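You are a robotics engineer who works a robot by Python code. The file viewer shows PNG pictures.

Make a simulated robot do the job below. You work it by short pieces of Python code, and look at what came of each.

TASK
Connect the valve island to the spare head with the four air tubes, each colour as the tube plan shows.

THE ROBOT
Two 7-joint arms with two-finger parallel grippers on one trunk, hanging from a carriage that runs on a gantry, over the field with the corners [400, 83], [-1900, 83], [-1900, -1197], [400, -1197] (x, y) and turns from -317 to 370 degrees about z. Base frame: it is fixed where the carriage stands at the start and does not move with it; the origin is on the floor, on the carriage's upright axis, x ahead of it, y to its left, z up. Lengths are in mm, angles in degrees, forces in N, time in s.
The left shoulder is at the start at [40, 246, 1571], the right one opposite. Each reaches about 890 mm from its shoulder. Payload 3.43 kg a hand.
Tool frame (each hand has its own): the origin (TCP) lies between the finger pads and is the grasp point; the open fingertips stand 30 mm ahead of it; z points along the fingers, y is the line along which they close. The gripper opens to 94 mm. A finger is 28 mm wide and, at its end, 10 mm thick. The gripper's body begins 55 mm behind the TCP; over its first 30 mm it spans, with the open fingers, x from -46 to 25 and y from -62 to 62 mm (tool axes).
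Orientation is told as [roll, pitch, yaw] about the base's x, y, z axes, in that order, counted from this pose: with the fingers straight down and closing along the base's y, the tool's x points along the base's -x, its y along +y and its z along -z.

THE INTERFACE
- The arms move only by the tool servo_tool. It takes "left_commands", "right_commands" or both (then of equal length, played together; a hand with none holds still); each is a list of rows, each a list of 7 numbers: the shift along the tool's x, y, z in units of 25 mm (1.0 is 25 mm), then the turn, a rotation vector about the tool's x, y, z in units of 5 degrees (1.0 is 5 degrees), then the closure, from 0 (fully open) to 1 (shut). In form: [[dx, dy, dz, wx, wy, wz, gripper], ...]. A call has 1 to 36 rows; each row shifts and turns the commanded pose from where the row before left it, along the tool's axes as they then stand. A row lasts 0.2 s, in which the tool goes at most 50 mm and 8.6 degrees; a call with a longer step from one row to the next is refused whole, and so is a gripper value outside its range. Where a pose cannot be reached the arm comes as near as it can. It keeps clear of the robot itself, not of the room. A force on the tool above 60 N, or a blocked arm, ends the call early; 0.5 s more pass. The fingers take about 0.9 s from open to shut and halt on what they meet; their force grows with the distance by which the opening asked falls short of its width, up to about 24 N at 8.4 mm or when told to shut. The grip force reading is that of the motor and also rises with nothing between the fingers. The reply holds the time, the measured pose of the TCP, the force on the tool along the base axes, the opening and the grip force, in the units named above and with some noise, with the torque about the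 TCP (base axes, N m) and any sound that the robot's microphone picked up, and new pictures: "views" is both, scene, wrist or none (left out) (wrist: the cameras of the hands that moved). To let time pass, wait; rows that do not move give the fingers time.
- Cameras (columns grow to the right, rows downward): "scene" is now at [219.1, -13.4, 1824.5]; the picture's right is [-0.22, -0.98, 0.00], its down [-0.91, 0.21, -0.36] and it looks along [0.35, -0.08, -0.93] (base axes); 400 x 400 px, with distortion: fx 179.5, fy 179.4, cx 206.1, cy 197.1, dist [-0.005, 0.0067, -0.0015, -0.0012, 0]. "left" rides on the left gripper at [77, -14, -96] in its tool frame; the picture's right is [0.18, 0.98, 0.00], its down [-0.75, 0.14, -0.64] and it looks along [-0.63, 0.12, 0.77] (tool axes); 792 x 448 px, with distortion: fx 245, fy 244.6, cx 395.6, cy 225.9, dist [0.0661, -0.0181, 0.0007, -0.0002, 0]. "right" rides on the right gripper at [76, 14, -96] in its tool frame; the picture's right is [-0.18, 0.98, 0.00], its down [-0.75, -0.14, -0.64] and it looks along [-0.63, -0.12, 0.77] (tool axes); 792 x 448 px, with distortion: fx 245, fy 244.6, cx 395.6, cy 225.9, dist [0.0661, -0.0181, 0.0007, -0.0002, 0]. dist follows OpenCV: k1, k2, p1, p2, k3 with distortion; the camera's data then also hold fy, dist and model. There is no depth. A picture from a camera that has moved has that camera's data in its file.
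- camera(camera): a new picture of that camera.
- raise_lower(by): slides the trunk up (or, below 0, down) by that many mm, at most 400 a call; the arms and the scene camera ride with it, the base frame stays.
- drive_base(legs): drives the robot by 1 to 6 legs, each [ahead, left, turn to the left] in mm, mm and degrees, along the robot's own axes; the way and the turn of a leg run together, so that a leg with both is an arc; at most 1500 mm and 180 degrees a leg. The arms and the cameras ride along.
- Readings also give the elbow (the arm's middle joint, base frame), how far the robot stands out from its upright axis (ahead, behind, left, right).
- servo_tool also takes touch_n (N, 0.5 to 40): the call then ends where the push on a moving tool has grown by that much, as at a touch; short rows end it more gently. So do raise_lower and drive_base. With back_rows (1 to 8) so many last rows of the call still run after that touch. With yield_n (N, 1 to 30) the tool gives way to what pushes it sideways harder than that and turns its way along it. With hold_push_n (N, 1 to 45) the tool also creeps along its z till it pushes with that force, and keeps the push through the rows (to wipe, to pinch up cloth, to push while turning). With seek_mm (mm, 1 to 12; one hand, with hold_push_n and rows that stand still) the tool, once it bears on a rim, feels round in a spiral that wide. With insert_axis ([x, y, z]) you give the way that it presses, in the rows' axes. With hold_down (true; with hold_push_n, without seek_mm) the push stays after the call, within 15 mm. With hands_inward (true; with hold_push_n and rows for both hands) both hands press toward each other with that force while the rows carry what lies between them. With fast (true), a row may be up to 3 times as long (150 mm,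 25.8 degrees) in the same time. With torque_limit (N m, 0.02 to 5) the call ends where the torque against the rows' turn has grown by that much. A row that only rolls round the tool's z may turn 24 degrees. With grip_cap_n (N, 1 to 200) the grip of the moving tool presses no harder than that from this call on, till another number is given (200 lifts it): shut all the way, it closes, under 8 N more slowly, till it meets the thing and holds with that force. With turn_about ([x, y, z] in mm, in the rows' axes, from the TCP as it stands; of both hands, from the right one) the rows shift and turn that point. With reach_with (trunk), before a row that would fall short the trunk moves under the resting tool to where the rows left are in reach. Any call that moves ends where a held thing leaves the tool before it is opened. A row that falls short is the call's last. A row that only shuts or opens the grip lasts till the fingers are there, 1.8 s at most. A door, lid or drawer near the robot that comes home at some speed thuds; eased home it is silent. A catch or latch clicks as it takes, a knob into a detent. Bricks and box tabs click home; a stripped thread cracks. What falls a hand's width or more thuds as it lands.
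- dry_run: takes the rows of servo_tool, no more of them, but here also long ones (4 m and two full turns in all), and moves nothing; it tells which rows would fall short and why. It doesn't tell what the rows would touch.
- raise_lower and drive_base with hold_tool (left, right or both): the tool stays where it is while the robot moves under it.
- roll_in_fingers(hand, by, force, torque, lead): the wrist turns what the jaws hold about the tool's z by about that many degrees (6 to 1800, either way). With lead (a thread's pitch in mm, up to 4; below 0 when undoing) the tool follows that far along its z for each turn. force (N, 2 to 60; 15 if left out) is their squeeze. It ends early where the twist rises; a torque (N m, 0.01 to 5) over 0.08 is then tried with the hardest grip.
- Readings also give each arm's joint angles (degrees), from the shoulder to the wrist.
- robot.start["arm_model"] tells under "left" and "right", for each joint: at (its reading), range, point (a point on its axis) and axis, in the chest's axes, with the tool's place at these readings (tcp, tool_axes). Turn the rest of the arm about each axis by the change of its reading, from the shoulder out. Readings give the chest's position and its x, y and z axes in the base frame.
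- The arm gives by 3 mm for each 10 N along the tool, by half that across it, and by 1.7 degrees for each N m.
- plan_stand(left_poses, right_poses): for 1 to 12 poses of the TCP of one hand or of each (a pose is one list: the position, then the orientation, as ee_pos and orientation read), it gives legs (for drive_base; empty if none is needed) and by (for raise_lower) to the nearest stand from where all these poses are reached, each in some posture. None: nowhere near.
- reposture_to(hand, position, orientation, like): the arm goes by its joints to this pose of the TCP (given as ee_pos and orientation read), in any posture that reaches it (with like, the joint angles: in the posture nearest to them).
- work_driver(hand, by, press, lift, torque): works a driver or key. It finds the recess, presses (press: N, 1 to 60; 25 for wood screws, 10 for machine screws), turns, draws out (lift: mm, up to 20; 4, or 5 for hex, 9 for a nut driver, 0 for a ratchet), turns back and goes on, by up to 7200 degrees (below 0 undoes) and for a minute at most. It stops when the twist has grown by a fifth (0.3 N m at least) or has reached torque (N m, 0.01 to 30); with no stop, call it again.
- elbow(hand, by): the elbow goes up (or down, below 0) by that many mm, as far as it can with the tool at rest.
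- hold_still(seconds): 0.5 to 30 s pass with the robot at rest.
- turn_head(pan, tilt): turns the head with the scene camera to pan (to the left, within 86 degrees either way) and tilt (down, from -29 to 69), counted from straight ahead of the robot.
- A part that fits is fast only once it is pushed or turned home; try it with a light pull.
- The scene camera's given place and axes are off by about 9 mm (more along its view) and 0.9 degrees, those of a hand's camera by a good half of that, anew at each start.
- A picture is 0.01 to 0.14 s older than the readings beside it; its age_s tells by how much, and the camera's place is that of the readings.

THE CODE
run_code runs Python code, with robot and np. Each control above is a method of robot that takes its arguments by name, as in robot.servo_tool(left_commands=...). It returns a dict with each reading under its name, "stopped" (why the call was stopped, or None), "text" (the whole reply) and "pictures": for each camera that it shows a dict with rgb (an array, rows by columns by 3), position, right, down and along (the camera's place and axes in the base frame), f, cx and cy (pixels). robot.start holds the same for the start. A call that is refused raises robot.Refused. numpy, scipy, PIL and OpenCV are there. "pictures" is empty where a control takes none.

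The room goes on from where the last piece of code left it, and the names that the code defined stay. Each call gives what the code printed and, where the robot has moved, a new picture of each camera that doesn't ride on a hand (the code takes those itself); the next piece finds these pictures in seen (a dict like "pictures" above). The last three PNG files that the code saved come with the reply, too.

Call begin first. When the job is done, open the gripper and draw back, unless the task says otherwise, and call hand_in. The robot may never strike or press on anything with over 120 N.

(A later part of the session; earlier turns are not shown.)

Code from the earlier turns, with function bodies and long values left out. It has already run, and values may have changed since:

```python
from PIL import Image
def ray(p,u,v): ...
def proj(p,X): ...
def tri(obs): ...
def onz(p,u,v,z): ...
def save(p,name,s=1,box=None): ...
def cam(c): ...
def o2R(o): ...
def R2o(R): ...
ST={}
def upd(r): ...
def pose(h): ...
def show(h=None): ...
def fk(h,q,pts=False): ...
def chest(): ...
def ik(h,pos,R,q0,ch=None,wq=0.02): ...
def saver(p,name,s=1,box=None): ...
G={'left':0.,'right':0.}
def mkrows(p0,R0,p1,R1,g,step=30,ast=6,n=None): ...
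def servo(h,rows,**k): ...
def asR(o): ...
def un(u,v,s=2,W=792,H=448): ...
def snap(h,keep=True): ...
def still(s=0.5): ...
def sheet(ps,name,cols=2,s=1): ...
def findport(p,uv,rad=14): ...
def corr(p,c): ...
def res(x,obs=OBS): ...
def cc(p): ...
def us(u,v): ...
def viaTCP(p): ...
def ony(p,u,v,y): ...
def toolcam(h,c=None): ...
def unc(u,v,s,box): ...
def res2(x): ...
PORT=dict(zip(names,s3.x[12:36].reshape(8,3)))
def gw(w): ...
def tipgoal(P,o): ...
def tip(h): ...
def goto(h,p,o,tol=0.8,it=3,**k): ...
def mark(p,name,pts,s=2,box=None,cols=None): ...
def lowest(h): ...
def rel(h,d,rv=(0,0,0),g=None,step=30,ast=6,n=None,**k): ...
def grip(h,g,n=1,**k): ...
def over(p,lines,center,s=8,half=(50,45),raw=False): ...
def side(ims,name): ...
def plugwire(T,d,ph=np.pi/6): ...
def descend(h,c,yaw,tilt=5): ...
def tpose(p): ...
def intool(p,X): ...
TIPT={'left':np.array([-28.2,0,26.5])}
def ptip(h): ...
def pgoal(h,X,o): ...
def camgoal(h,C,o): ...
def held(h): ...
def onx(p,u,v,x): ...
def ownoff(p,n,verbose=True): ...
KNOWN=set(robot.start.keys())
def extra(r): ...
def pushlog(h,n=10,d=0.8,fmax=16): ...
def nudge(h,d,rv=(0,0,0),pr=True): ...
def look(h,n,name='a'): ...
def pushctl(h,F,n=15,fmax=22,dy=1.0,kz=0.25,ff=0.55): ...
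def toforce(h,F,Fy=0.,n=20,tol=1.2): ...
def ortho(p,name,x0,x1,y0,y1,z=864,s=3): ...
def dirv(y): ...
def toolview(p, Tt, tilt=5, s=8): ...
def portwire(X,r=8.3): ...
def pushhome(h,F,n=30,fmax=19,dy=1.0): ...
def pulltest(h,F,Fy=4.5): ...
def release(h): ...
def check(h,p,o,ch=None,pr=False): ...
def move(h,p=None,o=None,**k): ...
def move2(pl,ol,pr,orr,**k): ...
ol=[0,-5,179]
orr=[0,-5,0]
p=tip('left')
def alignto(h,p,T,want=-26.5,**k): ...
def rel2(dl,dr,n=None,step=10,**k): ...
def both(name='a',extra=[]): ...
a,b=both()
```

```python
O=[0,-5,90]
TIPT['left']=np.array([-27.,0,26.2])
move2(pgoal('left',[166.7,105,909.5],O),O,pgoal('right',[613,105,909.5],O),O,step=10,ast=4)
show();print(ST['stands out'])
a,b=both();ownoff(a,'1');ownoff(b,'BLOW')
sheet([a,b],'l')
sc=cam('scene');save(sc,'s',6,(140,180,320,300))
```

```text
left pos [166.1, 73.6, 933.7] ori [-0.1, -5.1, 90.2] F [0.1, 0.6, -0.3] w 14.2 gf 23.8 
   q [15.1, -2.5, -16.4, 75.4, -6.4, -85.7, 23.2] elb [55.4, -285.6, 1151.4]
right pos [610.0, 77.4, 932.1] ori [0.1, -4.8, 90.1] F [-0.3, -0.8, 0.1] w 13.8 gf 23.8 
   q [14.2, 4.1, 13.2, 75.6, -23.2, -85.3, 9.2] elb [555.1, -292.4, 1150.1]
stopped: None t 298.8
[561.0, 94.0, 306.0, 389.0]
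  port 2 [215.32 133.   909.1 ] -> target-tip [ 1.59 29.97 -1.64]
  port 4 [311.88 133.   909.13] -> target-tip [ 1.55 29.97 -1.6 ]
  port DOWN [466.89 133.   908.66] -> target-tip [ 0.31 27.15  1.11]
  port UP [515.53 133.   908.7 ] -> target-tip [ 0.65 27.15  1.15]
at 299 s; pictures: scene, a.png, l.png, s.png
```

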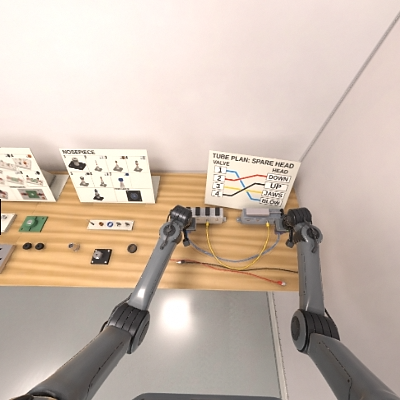

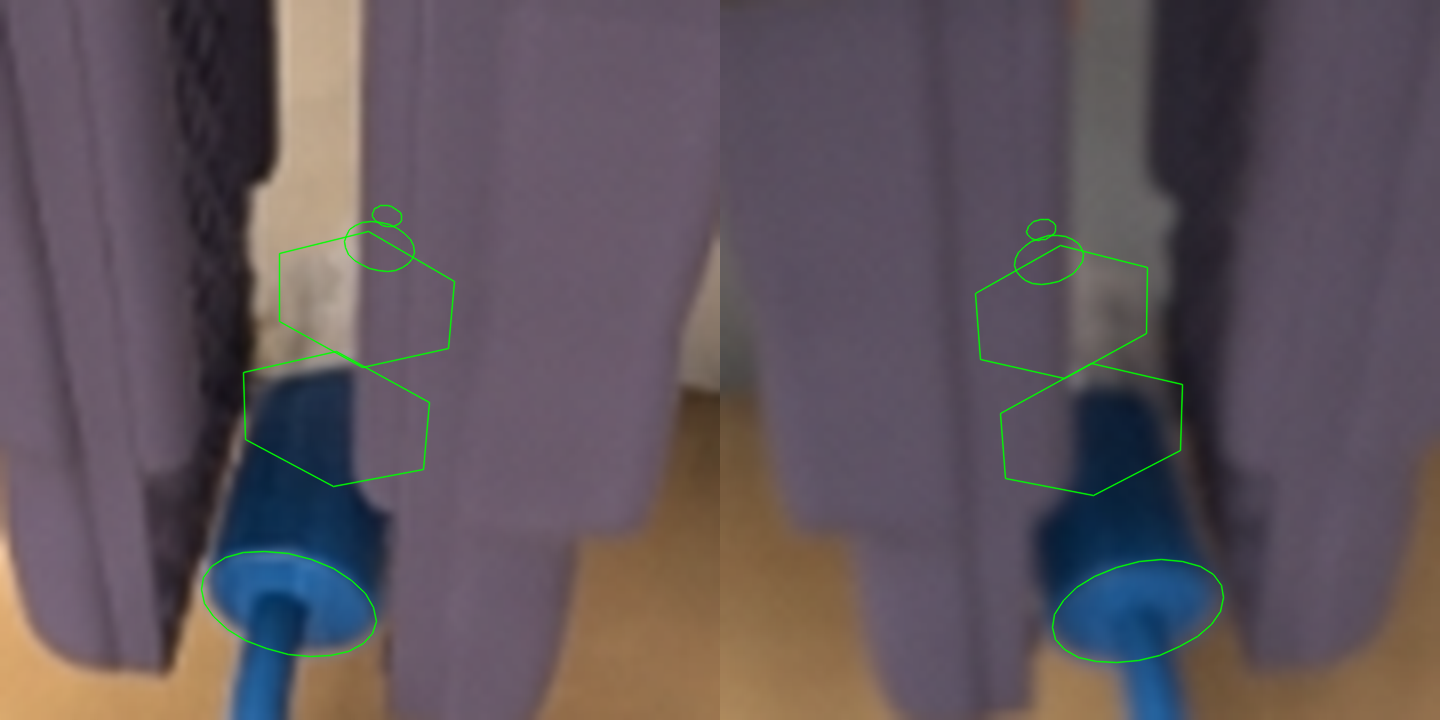

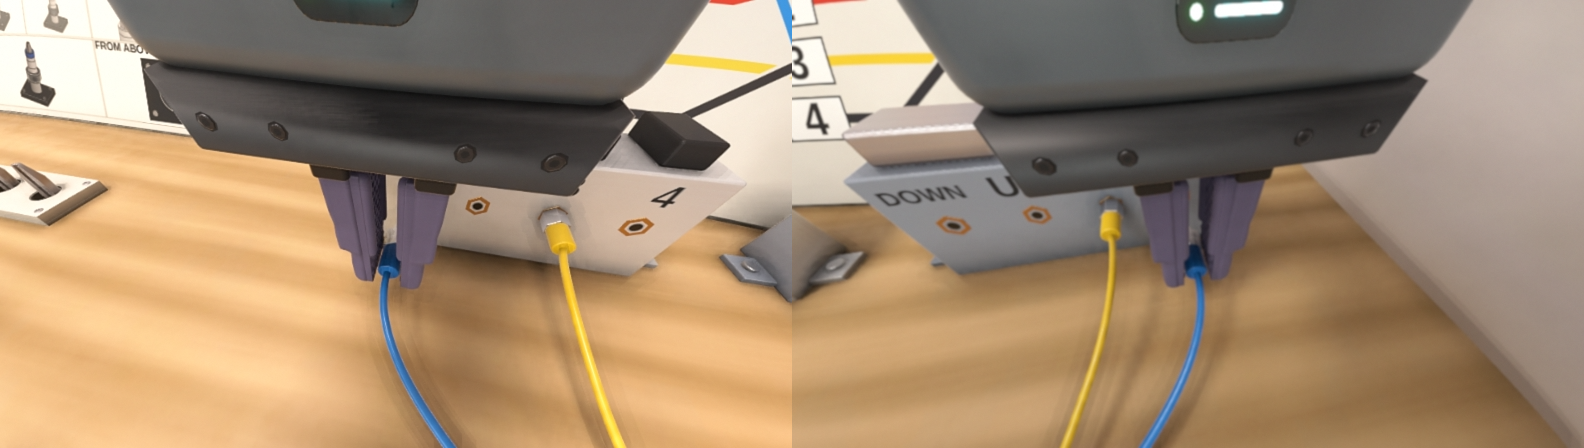

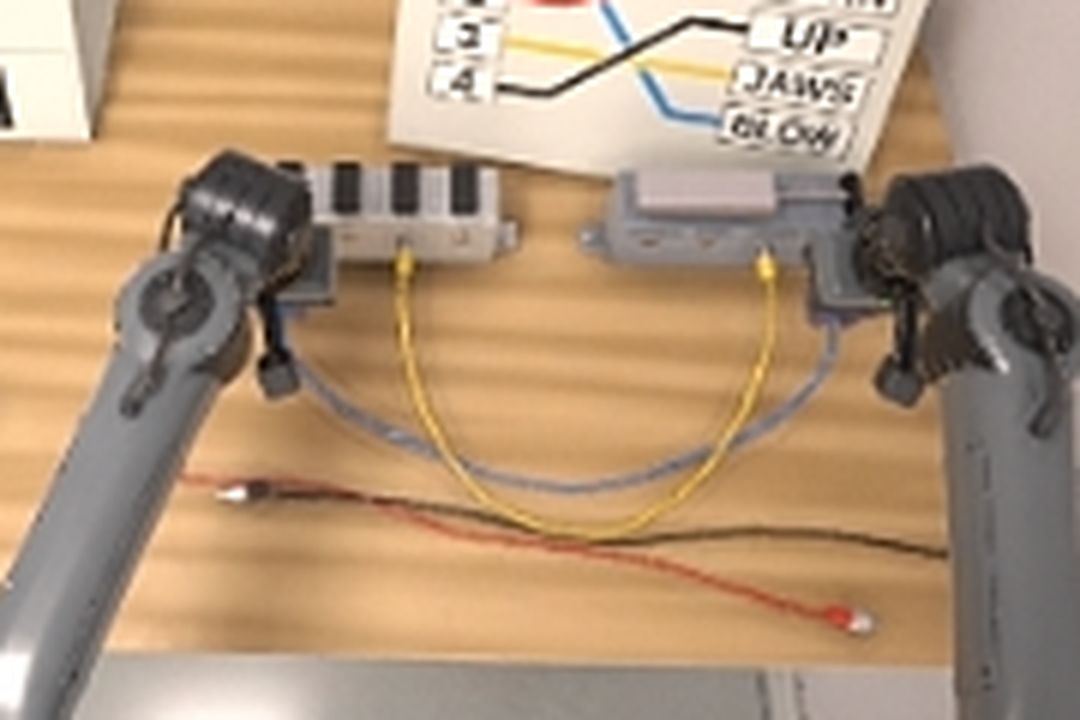

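```python
def approach(h,n,bias=(0,0,0)):
    off=ownoff(snap(h,False),n,False)+bias;print('off',off)
    rel(h,off-[0,6,0],step=5,touch_n=3)
    if ST['stopped']: return None
    nudge(h,[0,0,0],pr=False)
    off=ownoff(snap(h,False),n)+bias;print('off',off)
    nudge(h,[off[0],off[1]-3.5,off[2]*0.8])
    off=ownoff(snap(h,False),n,False)+bias;print('off',off)
    if abs(off[0])>0.8 or abs(off[2])>1.2: nudge(h,[off[0]*0.8,0,off[2]*0.6])
    r=rel(h,[0,11,0],step=0.7,touch_n=3)
    F=nudge(h,[0,0,0])
    print('at touch',ownoff(snap(h,False),n,False))
    return F
F=approach('left','1')
a,b=both()
```

```text
off [ 1.57 29.97 -1.62]
  port 2 [215.94 133.   909.21] -> target-tip [-0.64  5.31  0.19]
  port 4 [311.98 133.   909.26] -> target-tip [-1.2   5.31  0.23]
off [-0.92  5.31  0.21]
[-0.92  1.81  0.17] tip [167.75 130.72 909.8 ] F [ 0.09 -0.16 -0.27] T [-0.02, 0.03, 0.0] ori [0.0, -5.1, 90.3] 14.2 {'stops so far': 1}
off [-0.83  2.8   0.25]
[-0.66  0.    0.15] tip [167.25 129.72 909.4 ] F [ 0.03 -0.03 -0.26] T [0.0, 0.03, -0.02] ori [0.0, -5.1, 90.3] 14.2 {'stops so far': 1}
STOPPED stopped in row 8 (left hand): the force on the tool changed by as much as was asked; the commanded pose now lies on the row's line, as far along as the tool got
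[0 0 0] tip [165.09 133.54 910.3 ] F [ 0.26 -2.1   0.02] T [-0.05, -0.02, -0.01] ori [-0.1, -4.9, 90.1] 14.2 {'stops so far': 1}
at touch [0.68 0.27 0.12]
at 306 s; pictures: scene, a.png
```

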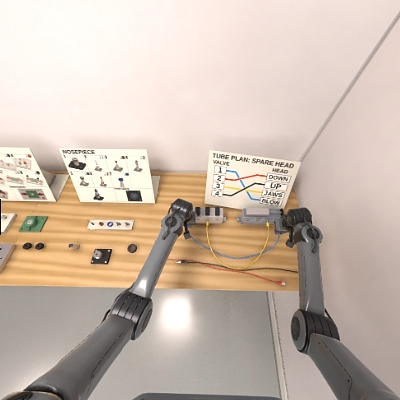

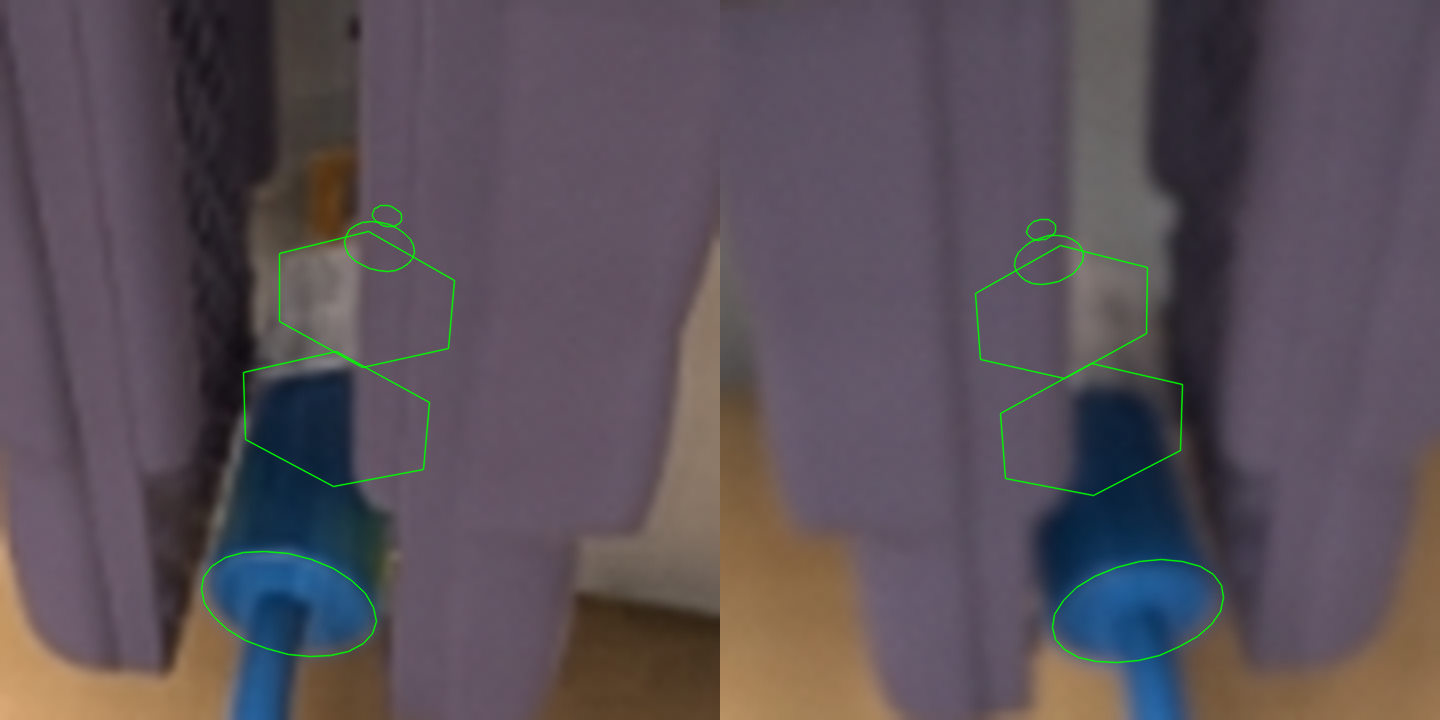

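```python
KNOWN.add('stops so far')
for i in range(3):
    F=nudge('left',[0,1,0.3])
    print(ownoff(snap('left',False),'1',False))
a,b=both()
```

```text
[0.  1.  0.3] tip [165.   133.7  910.25] F [ 0.17 -4.5   1.67] T [-0.06, -0.02, 0.03] ori [0.0, -4.8, 90.4] 14.2 
[0.61 0.06 0.17]
[0.  1.  0.3] tip [165.   133.7  910.25] F [-0.22 -4.62  1.83] T [-0.08, 0.04, 0.02] ori [0.0, -4.8, 90.4] 14.2 
[0.56 0.06 0.16]
[0.  1.  0.3] tip [165.1  133.86 910.2 ] F [ 0.27 -6.75  2.93] T [-0.07, 0.04, -0.01] ori [0.0, -4.7, 90.4] 14.2 
[ 0.18 -0.7   0.71]
at 309 s; pictures: scene, a.png
```

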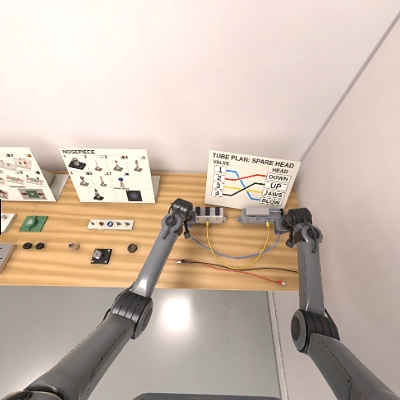

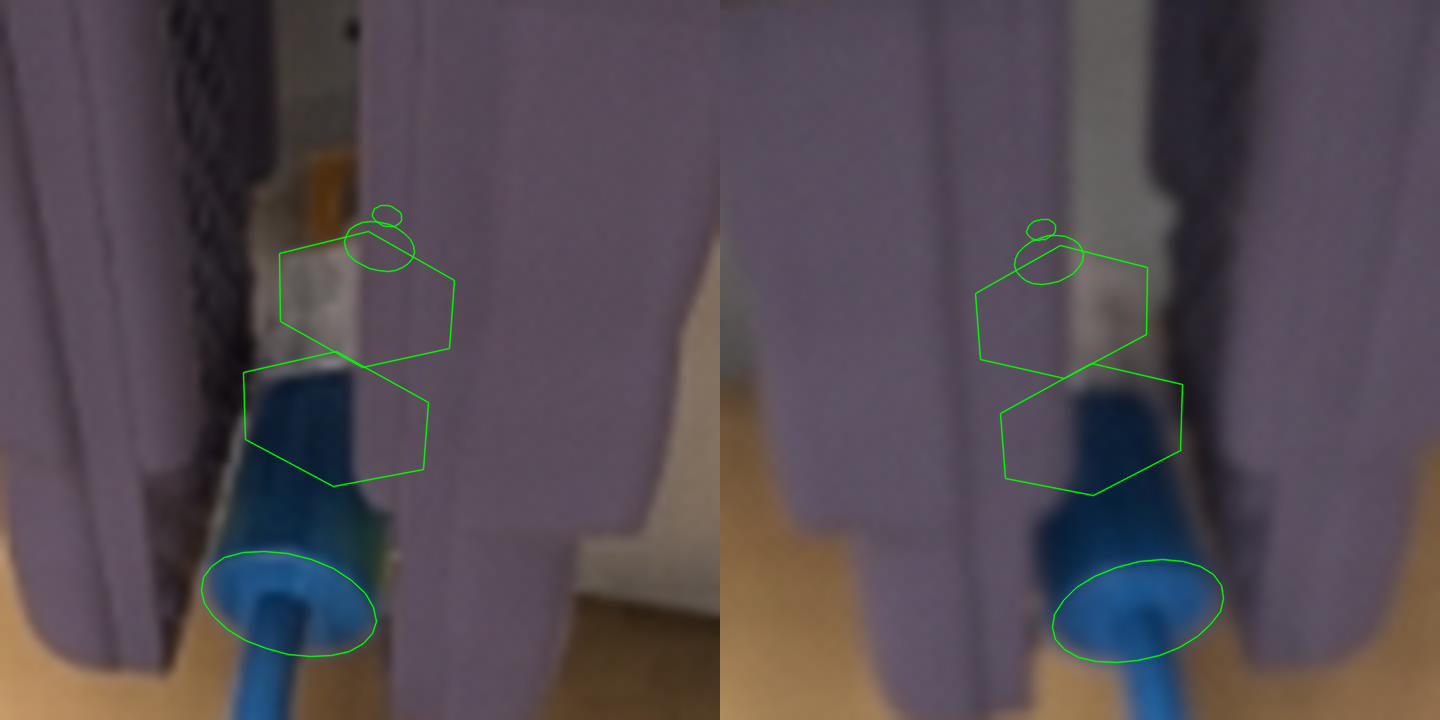

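```python
F=nudge('left',[0,-6.5,-0.9])
print(ownoff(snap('left',False),'1',False))
F=nudge('left',[0.3,0,1.6])
print(ownoff(snap('left',False),'1',False))
r=rel('left',[0,9,0],step=0.7,touch_n=3)
F=nudge('left',[0,0,0])
print(ownoff(snap('left',False),'1',False))
a,b=both()
```

```text
[ 0.  -6.5 -0.9] tip [165.79 130.12 908.9 ] F [0.46 0.12 0.13] T [0.02, 0.03, -0.02] ori [-0.1, -5.1, 90.3] 14.2 
[ 1.84  4.2  -1.12]
[0.3 0.  1.6] tip [166.59 129.42 911.2 ] F [-0.11  0.12  0.07] T [-0.02, 0.02, 0.01] ori [-0.1, -5.1, 90.3] 14.2 
[-0.4   4.25 -1.59]
STOPPED stopped in row 8 (left hand): the force on the tool changed by as much as was asked; the commanded pose now lies on the row's line, as far along as the tool got
[0 0 0] tip [167.29 132.72 907.8 ] F [ 1.03 -0.64  0.66] T [0.03, -0.02, -0.04] ori [-0.2, -5.1, 90.2] 14.2 
[ 0.1  -0.91  0.49]
at 314 s; pictures: scene, a.png
```

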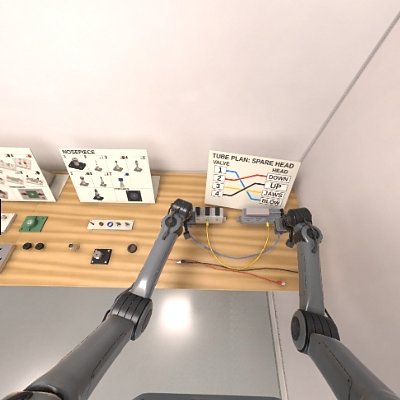

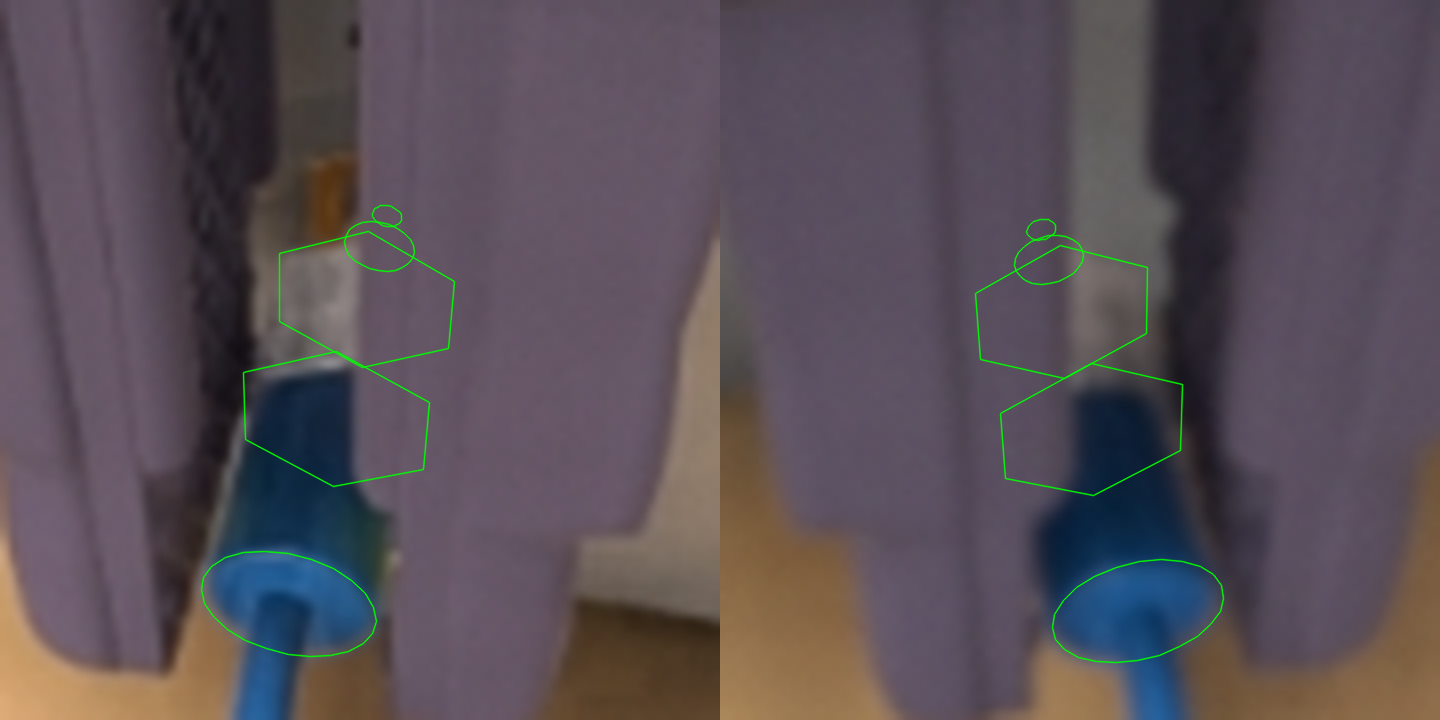

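```python
F=nudge('left',[0.6,0.5,0.6])
for i in range(4):
    F=nudge('left',[np.clip(0.3*F[0],-.6,.6),0.8,np.clip(0.3+0.3*F[2],-.6,1.2)])
    print('   ',ownoff(snap('left',False),'1',False))
a,b=both()
```

```text
[0.6 0.5 0.6] tip [165.49 133.72 909.8 ] F [ 0.32  0.07 -0.05] T [0.0, -0.03, 0.02] ori [-0.1, -5.1, 90.3] 14.2 
[0.1  0.8  0.28] tip [168.59 133.48 910.35] F [ 1.15 -1.75  0.64] T [-0.03, -0.04, -0.05] ori [-0.2, -5.0, 90.2] 14.2 
    [-0.55 -0.45 -1.28]
[0.34 0.8  0.49] tip [168.55 133.5  910.35] F [ 0.56 -1.21 -1.18] T [-0.11, 0.0, 0.0] ori [0.0, -4.8, 90.3] 14.2 
    [ 0.44  0.63 -2.65]
[ 0.17  0.8  -0.05] tip [168.55 133.5  910.45] F [ 0.33 -1.58 -1.89] T [-0.1, 0.02, 0.03] ori [0.0, -4.8, 90.3] 14.2 
    [ 0.37  0.55 -2.6 ]
[ 0.1   0.8  -0.27] tip [168.14 135.1  909.75] F [ 1.2  -3.51  0.67] T [-0.05, -0.02, -0.01] ori [-0.1, -4.8, 90.2] 14.2 
    [-0.4  -1.6  -1.51]
at 318 s; pictures: scene, a.png
```

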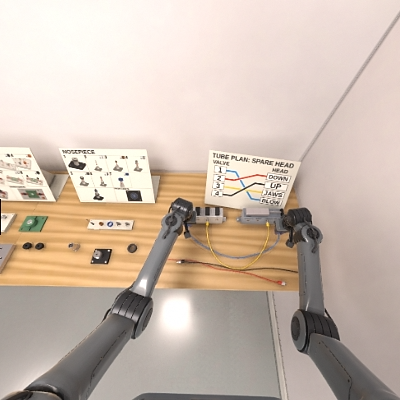

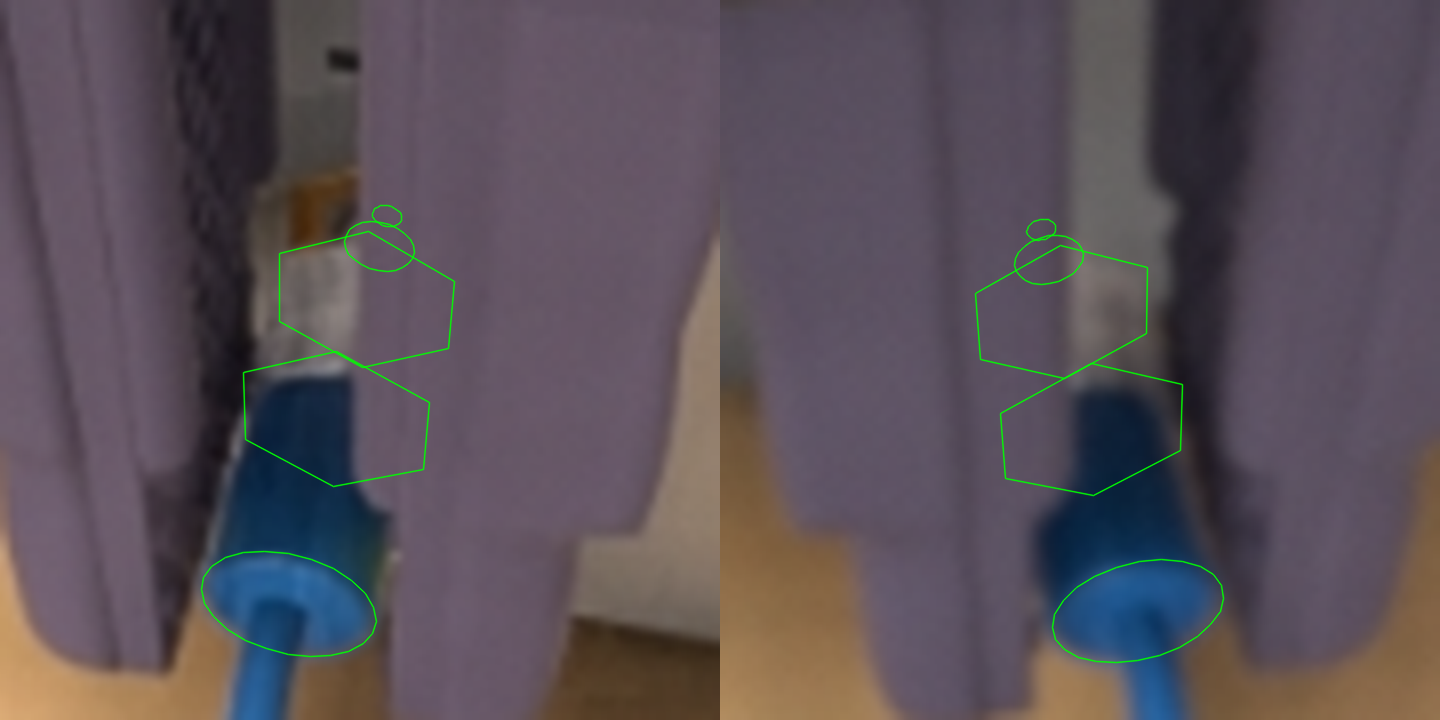

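```python
ST.pop('heard',None)
F=pushhome('left',F)
print(ownoff(snap('left',False),'1',False))
a,b=both()
```

```text
[0.18 1.   0.45] tip [168.15 135.36 909.8 ] F [ 0.35 -3.45 -0.84] T [-0.1, -0.02, -0.01] ori [0.0, -4.7, 90.3] 14.2 
[0.05 1.   0.12] tip [168.39 135.37 909.2 ] F [-0.29 -6.18 -0.32] T [-0.13, -0.01, 0.01] ori [-0.1, -4.5, 90.3] 14.2 
[-0.04  1.    0.23] tip [168.39 135.53 909.25] F [ 0.02 -6.21 -1.74] T [-0.22, -0.02, 0.03] ori [-0.1, -4.4, 90.3] 14.2 
[ 0.    1.   -0.08] tip [168.45 135.55 909.25] F [-1.47 -6.81 -1.69] T [-0.2, 0.03, 0.08] ori [0.1, -4.2, 90.4] 14.2 
[-0.22  1.   -0.07] tip [168.25 138.25 909.75] F [-0.81 -9.17  1.54] T [-0.25, 0.01, 0.0] ori [0.0, -4.2, 90.3] 14.2 
[-0.12  1.    0.64] tip [168.3 138.3 909.8] F [-0.46 -9.64 -0.65] T [-0.21, -0.02, 0.05] ori [0.0, -4.1, 90.2] 14.2 
[-0.07  1.    0.16] tip [168.35 138.6  909.8 ] F [ -0.27 -10.75   0.14] T [-0.27, 0.05, 0.02] ori [0.0, -4.1, 90.1] 14.2 
[-0.04  1.    0.33] tip [168.35 138.7  909.9 ] F [ -0.14 -11.01   0.52] T [-0.24, 0.01, -0.01] ori [0.0, -4.1, 90.1] 14.2 
[-0.02  1.    0.41] tip [167.6  139.95 911.15] F [ 0.21 -9.21 -0.69] T [-0.25, 0.0, 0.02] ori [0.0, -4.2, 90.2] 14.2 
[0.03 1.   0.15] tip [168.1 140.2 910.2] F [-0.14 -8.79 -1.53] T [-0.28, 0.0, 0.02] ori [0.0, -4.1, 90.2] 14.2 {'heard': 'snap'}
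[-0.02  1.   -0.04] tip [168.35 140.3  910.4 ] F [-0.29 -8.95 -2.42] T [-0.28, -0.01, 0.03] ori [0.0, -4.1, 90.3] 14.2 
[-0.04  1.   -0.23] tip [167.45 142.16 909.55] F [ -0.13 -10.31  -1.86] T [-0.31, 0.02, 0.03] ori [0.0, -4.0, 90.3] 14.2 
[-0.02  1.   -0.11] tip [167.45 142.16 909.55] F [ -0.32 -13.09   1.51] T [-0.33, -0.01, 0.04] ori [0.0, -4.0, 90.3] 14.2 
[-0.05  1.    0.63] tip [167.46 142.22 909.5 ] F [ -0.27 -15.68   2.91] T [-0.33, 0.05, 0.04] ori [0.2, -3.9, 90.1] 14.2 
snapped True
[-0.61 -9.03 -1.44]
at 331 s; pictures: scene, a.png
```

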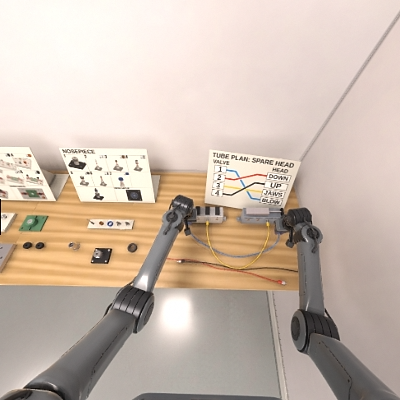

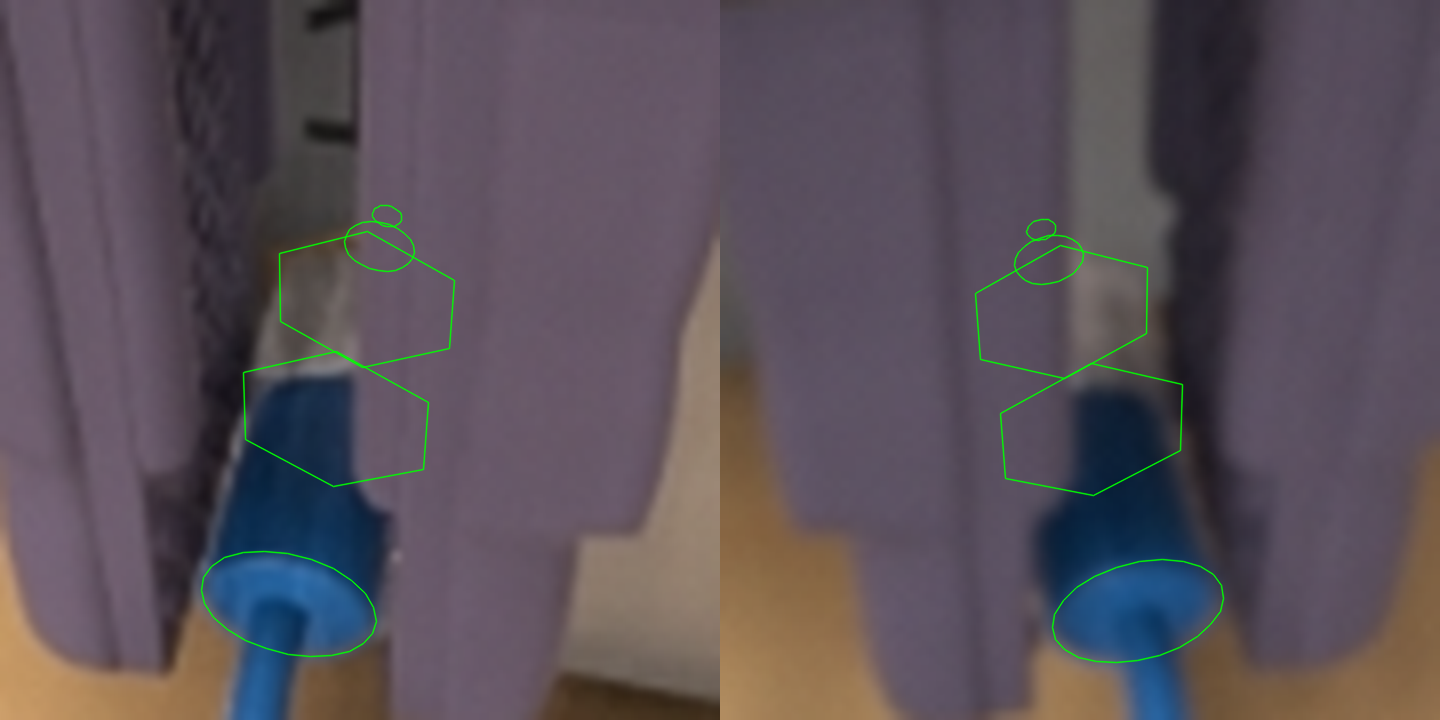

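```python
F=pulltest('left',F)
a=release('left')
im=over(a,[],PORT['1']-[0,12,0],8,(45,45))[0]
F=approach('right','BLOW',bias=np.array([0,0,0.3]))
b=snap('right',False);side([im,toolview(b,TIPT['right'])],'a');show();print(ST['stands out'])
```

```text
tip [167.5  142.26 909.55] F [-0.12 -9.55 -2.35] {}
  tip [167.45 142.29 909.6 ] F [-0.14 -6.72 -2.2 ] {}
  tip [167.45 142.27 909.7 ] F [-0.63 -6.65  2.15] {}
  tip [167.45 142.14 909.7 ] F [ 1.49 -1.66  1.8 ] {}
  tip [167.44 142.2  909.71] F [ 2.15 -0.32  3.82] {}
  tip [167.79 140.95 910.06] F [ 1.18  4.92 -0.51] {}
  relax [167.84 140.98 909.95] F [ 0.44 -0.39  0.9 ]
off [ 0.71 26.7   1.88]
  port DOWN [466.   133.   908.83] -> target-tip [-0.32  6.97 -1.02]
  port UP [514.88 133.   908.9 ] -> target-tip [ 0.26  6.97 -0.95]
off [-0.03  6.97 -0.68]
[-0.03  3.47 -0.55] tip [613.2  129.52 909.21] F [ 0.05 -0.21 -0.28] T [0.02, -0.02, -0.01] ori [0.0, -4.8, 90.0] 13.8 
off [-0.62  3.64 -0.98]
STOPPED stopped in row 5 (right hand): the force on the tool changed by as much as was asked; the commanded pose now lies on the row's line, as far along as the tool got
[0 0 0] tip [612.8  132.92 910.21] F [-0.25 -0.16  0.4 ] T [0.0, 0.0, 0.02] ori [0.0, -4.8, 90.0] 13.8 
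at touch [-0.59  0.28 -1.56]
left pos [169.4, 92.4, 983.3] ori [-0.1, -5.0, 90.4] F [-0.5, 0.2, 0.0] w 29.6 gf 0.1 
   q [17.8, -3.9, -15.2, 79.1, -6.3, -92.5, 22.3] elb [64.0, -273.2, 1161.2]
right pos [612.8, 104.3, 934.4] ori [0.0, -4.8, 90.0] F [-0.4, -0.2, 0.4] w 13.8 gf 23.9 
   q [19.0, 5.3, 11.5, 69.3, -21.8, -83.7, 9.2] elb [561.9, -265.0, 1162.3]
stopped: None t 347.5
[588.0, 94.0, 307.0, 390.0]
at 348 s; pictures: scene, a.png
```

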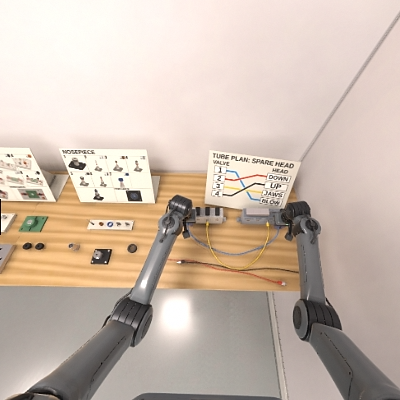

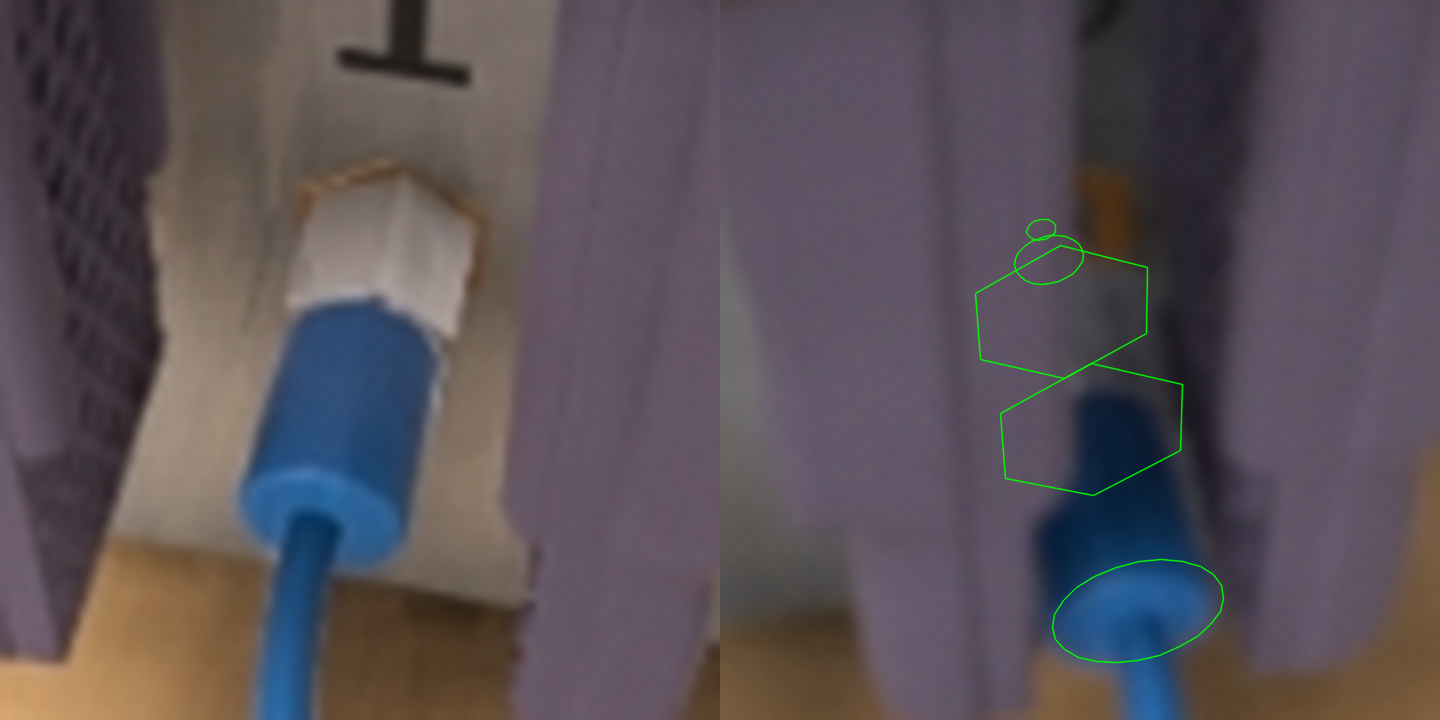

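```python
def feel(h,n,F,k=5):
    for i in range(k):
        F=nudge(h,[np.clip(0.3*F[0],-.6,.6),0.8,np.clip(0.2+0.3*F[2],-.6,1.2)])
        off=ownoff(snap(h,False),n,False);print('   ',off,'depth+height',-(off[1]+off[2]))
        if F[1]<-5.5: break
    return F
F=nudge('right',[-0.3,0,-0.9])
F=feel('right','BLOW',F)
b=snap('right',False);side([toolview(b,TIPT['right'])],'a')
```

```text
[-0.3  0.  -0.9] tip [612.65 132.99 910.21] F [1.   0.47 2.71] T [0.11, -0.03, -0.02] ori [0.0, -5.2, 89.9] 13.8 
[0.3  0.8  1.01] tip [612.65 133.05 910.16] F [ 1.26 -1.17  2.58] T [0.05, -0.04, -0.07] ori [0.0, -5.1, 89.9] 13.8 
    [-0.98  0.66 -2.  ] depth+height 1.3392961607343352
[0.38 0.8  0.97] tip [612.65 133.01 910.31] F [-0.19 -0.26  0.32] T [-0.01, -0.05, -0.03] ori [0.1, -5.0, 90.0] 13.8 
    [ 0.01 -0.4  -0.73] depth+height 1.132124469965305
[-0.06  0.8   0.3 ] tip [612.75 133.51 910.31] F [ 0.24 -1.56  0.64] T [0.0, 0.01, -0.01] ori [0.1, -5.0, 90.0] 13.8 
    [ 0.58 -1.56 -0.3 ] depth+height 1.8569230978267228
[0.07 0.8  0.39] tip [612.05 134.28 910.26] F [ 0.17 -1.95  0.58] T [-0.04, 0.02, 0.01] ori [0.1, -4.7, 90.0] 13.8 
    [ 0.55 -1.91 -0.34] depth+height 2.2549065816317864
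[0.05 0.8  0.37] tip [611.45 133.64 910.01] F [ 0.13 -2.61 -0.93] T [-0.09, 0.0, -0.02] ori [0.1, -4.6, 90.0] 13.8 
    [-0.44 -1.15 -1.22] depth+height 2.372608436886196
at 353 s; pictures: scene, a.png
```

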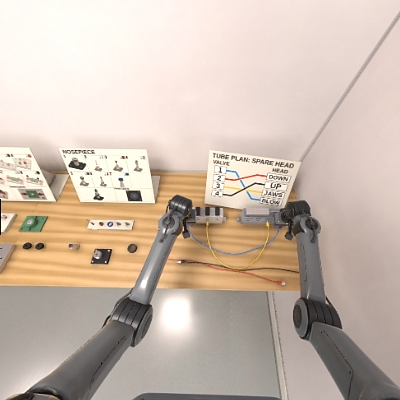

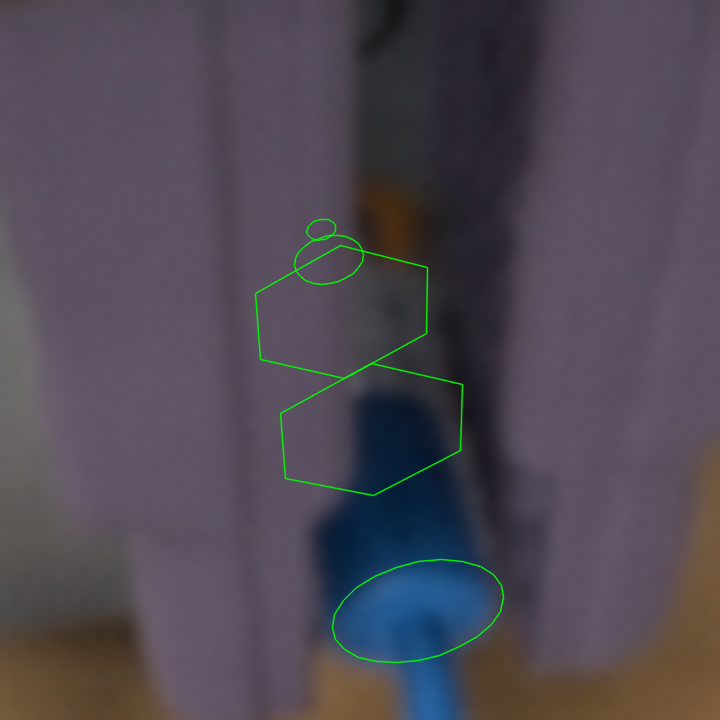

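```python
ST.pop('heard',None)
F=pushhome('right',F)
b=snap('right',False);print(ownoff(b,'BLOW',False));side([toolview(b,TIPT['right'])],'a')
```

```text
[0.02 1.   0.1 ] tip [611.5  133.94 910.11] F [ 0.45 -3.22 -0.71] T [-0.1, -0.02, 0.03] ori [0.0, -4.6, 90.0] 13.8 
[0.07 1.   0.14] tip [613.4  134.05 910.71] F [ 0.06 -4.55 -2.5 ] T [-0.16, -0.04, -0.01] ori [0.1, -4.4, 89.9] 13.8 
[ 0.01  1.   -0.25] tip [612.25 135.25 909.71] F [ 0.24 -5.09 -2.29] T [-0.22, 0.03, -0.01] ori [0.1, -4.4, 90.0] 13.8 
[ 0.04  1.   -0.2 ] tip [611.15 136.55 909.71] F [-0.41 -7.55  1.09] T [-0.17, 0.04, -0.03] ori [0.1, -4.4, 90.0] 13.8 
[-0.06  1.    0.54] tip [611.2  136.65 909.71] F [-0.45 -6.91 -1.17] T [-0.14, 0.0, 0.0] ori [0.0, -4.4, 90.0] 13.8 
[-0.07  1.    0.04] tip [611.2  136.91 909.76] F [-0.52 -8.57 -0.26] T [-0.18, 0.02, 0.0] ori [0.0, -4.3, 90.0] 13.8 
[-0.08  1.    0.24] tip [610.65 136.98 910.01] F [-0.77 -9.95  0.8 ] T [-0.22, 0.04, 0.02] ori [0.1, -4.0, 90.0] 13.8 
[-0.12  1.    0.48] tip [610.65 137.18 910.01] F [ -0.09 -10.7    1.51] T [-0.21, 0.01, -0.04] ori [0.1, -4.0, 90.0] 13.8 
[-0.01  1.    0.63] tip [610.7  137.44 910.06] F [  0.49 -11.71  -0.41] T [-0.28, -0.02, -0.03] ori [-0.1, -3.9, 89.9] 13.8 
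[0.07 1.   0.21] tip [610.7  137.44 910.06] F [  1.01 -11.44  -0.29] T [-0.26, -0.02, 0.0] ori [-0.1, -3.9, 89.9] 13.8 
[0.15 1.   0.24] tip [611.25 140.84 909.56] F [ 1.67 -9.19 -4.25] T [-0.31, -0.03, -0.04] ori [0.1, -3.9, 89.8] 13.8 
[ 0.25  1.   -0.6 ] tip [611.7  142.68 910.71] F [ 0.1  -8.67 -2.34] T [-0.22, 0.01, 0.01] ori [0.1, -4.0, 89.9] 13.8 {'heard': 'snap'}
[ 0.01  1.   -0.21] tip [610.81 142.08 909.91] F [ -0.7  -11.07  -0.75] T [-0.32, 0.02, 0.03] ori [0.2, -4.0, 90.0] 13.8 
[-0.1   1.    0.13] tip [610.95 142.   909.81] F [ -0.44 -12.28   0.04] T [-0.33, 0.02, -0.01] ori [0.1, -3.8, 90.0] 13.8 
[-0.07  1.    0.31] tip [610.95 142.05 909.77] F [ -0.02 -14.37   1.13] T [-0.33, 0.02, 0.03] ori [0.1, -3.7, 90.0] 13.8 
[-0.    1.    0.55] tip [610.95 142.11 909.82] F [ -0.55 -15.17  -0.09] T [-0.4, 0.02, 0.02] ori [0.1, -3.6, 90.0] 13.8 
snapped True
[  0.55 -10.02  -0.28]
at 367 s; pictures: scene, a.png
```

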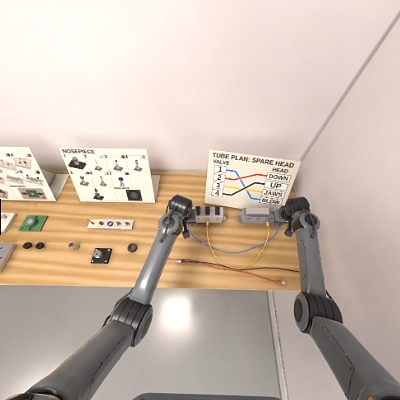

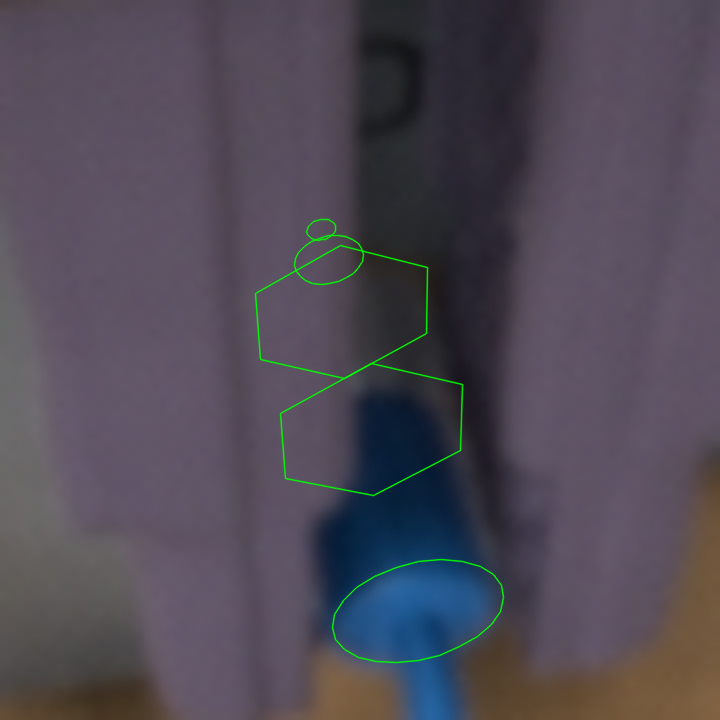

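```python
F=pulltest('right',F)
b=release('right')
im=over(b,[],PORT['BLOW']-[0,12,0],8,(45,45))[0];side([im],'a')
G['left']=gw(60);G['right']=gw(60)
ol=[0,-5,180];orr=[0,-5,0]
move2([190,20,985],[0,-5,110],[600,20,985],[0,-5,70],step=20,ast=5)
move2(tipgoal([235,-65,935],ol),ol,tipgoal([500,-95,935],orr),orr,step=20,ast=5)
show();print(ST['stands out'])
a=snap('left',False);b=snap('right',False)
sheet([a,b],'l')
Image.fromarray(np.vstack([ortho(a,None,-20,380,-160,20,s=3.5),ortho(b,None,380,780,-190,-10,s=3.5)])).save('o.png')
```

```text
tip [610.95 142.11 909.82] F [ -0.46 -14.18   1.02] {}
  tip [610.95 142.18 909.91] F [ -0.28 -10.82   0.79] {}
  tip [610.91 142.11 909.96] F [-1.53 -8.19  1.2 ] {}
  tip [610.96 142.08 909.96] F [-1.48 -2.54  1.42] {}
  tip [610.95 142.02 909.91] F [-0.64 -1.17  2.08] {}
  tip [610.95 141.97 909.86] F [-0.27  1.5   1.99] {}
  tip [611.65 141.85 910.56] F [ 0.45  5.05 -1.74] {}
  relax [611.6  141.87 910.56] F [ 0.1   1.91 -2.28]
  relax [611.66 141.82 910.51] F [-0.57 -2.57  0.58]
  relax [611.65 141.85 910.66] F [-0.6  -1.69  2.52]
left pos [237.6, -64.3, 963.8] ori [-0.5, -5.1, 179.9] F [0.8, -0.7, 0.4] w 59.7 gf 0.1 
   q [10.0, 5.6, -50.4, 93.7, 39.1, -102.2, 100.5] elb [21.5, -321.0, 1138.3]
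right pos [493.9, -96.2, 963.9] ori [-0.1, -5.6, -0.2] F [-0.6, 0.6, -0.2] w 60.2 gf 0.1 
   q [-11.0, 12.7, -19.6, 111.6, 18.5, -99.6, 93.5] elb [591.1, -437.6, 1137.5]
stopped: None t 385.5
[427.0, 94.0, 326.0, 378.0]
at 385 s; pictures: scene, a.png, l.png, o.png
```

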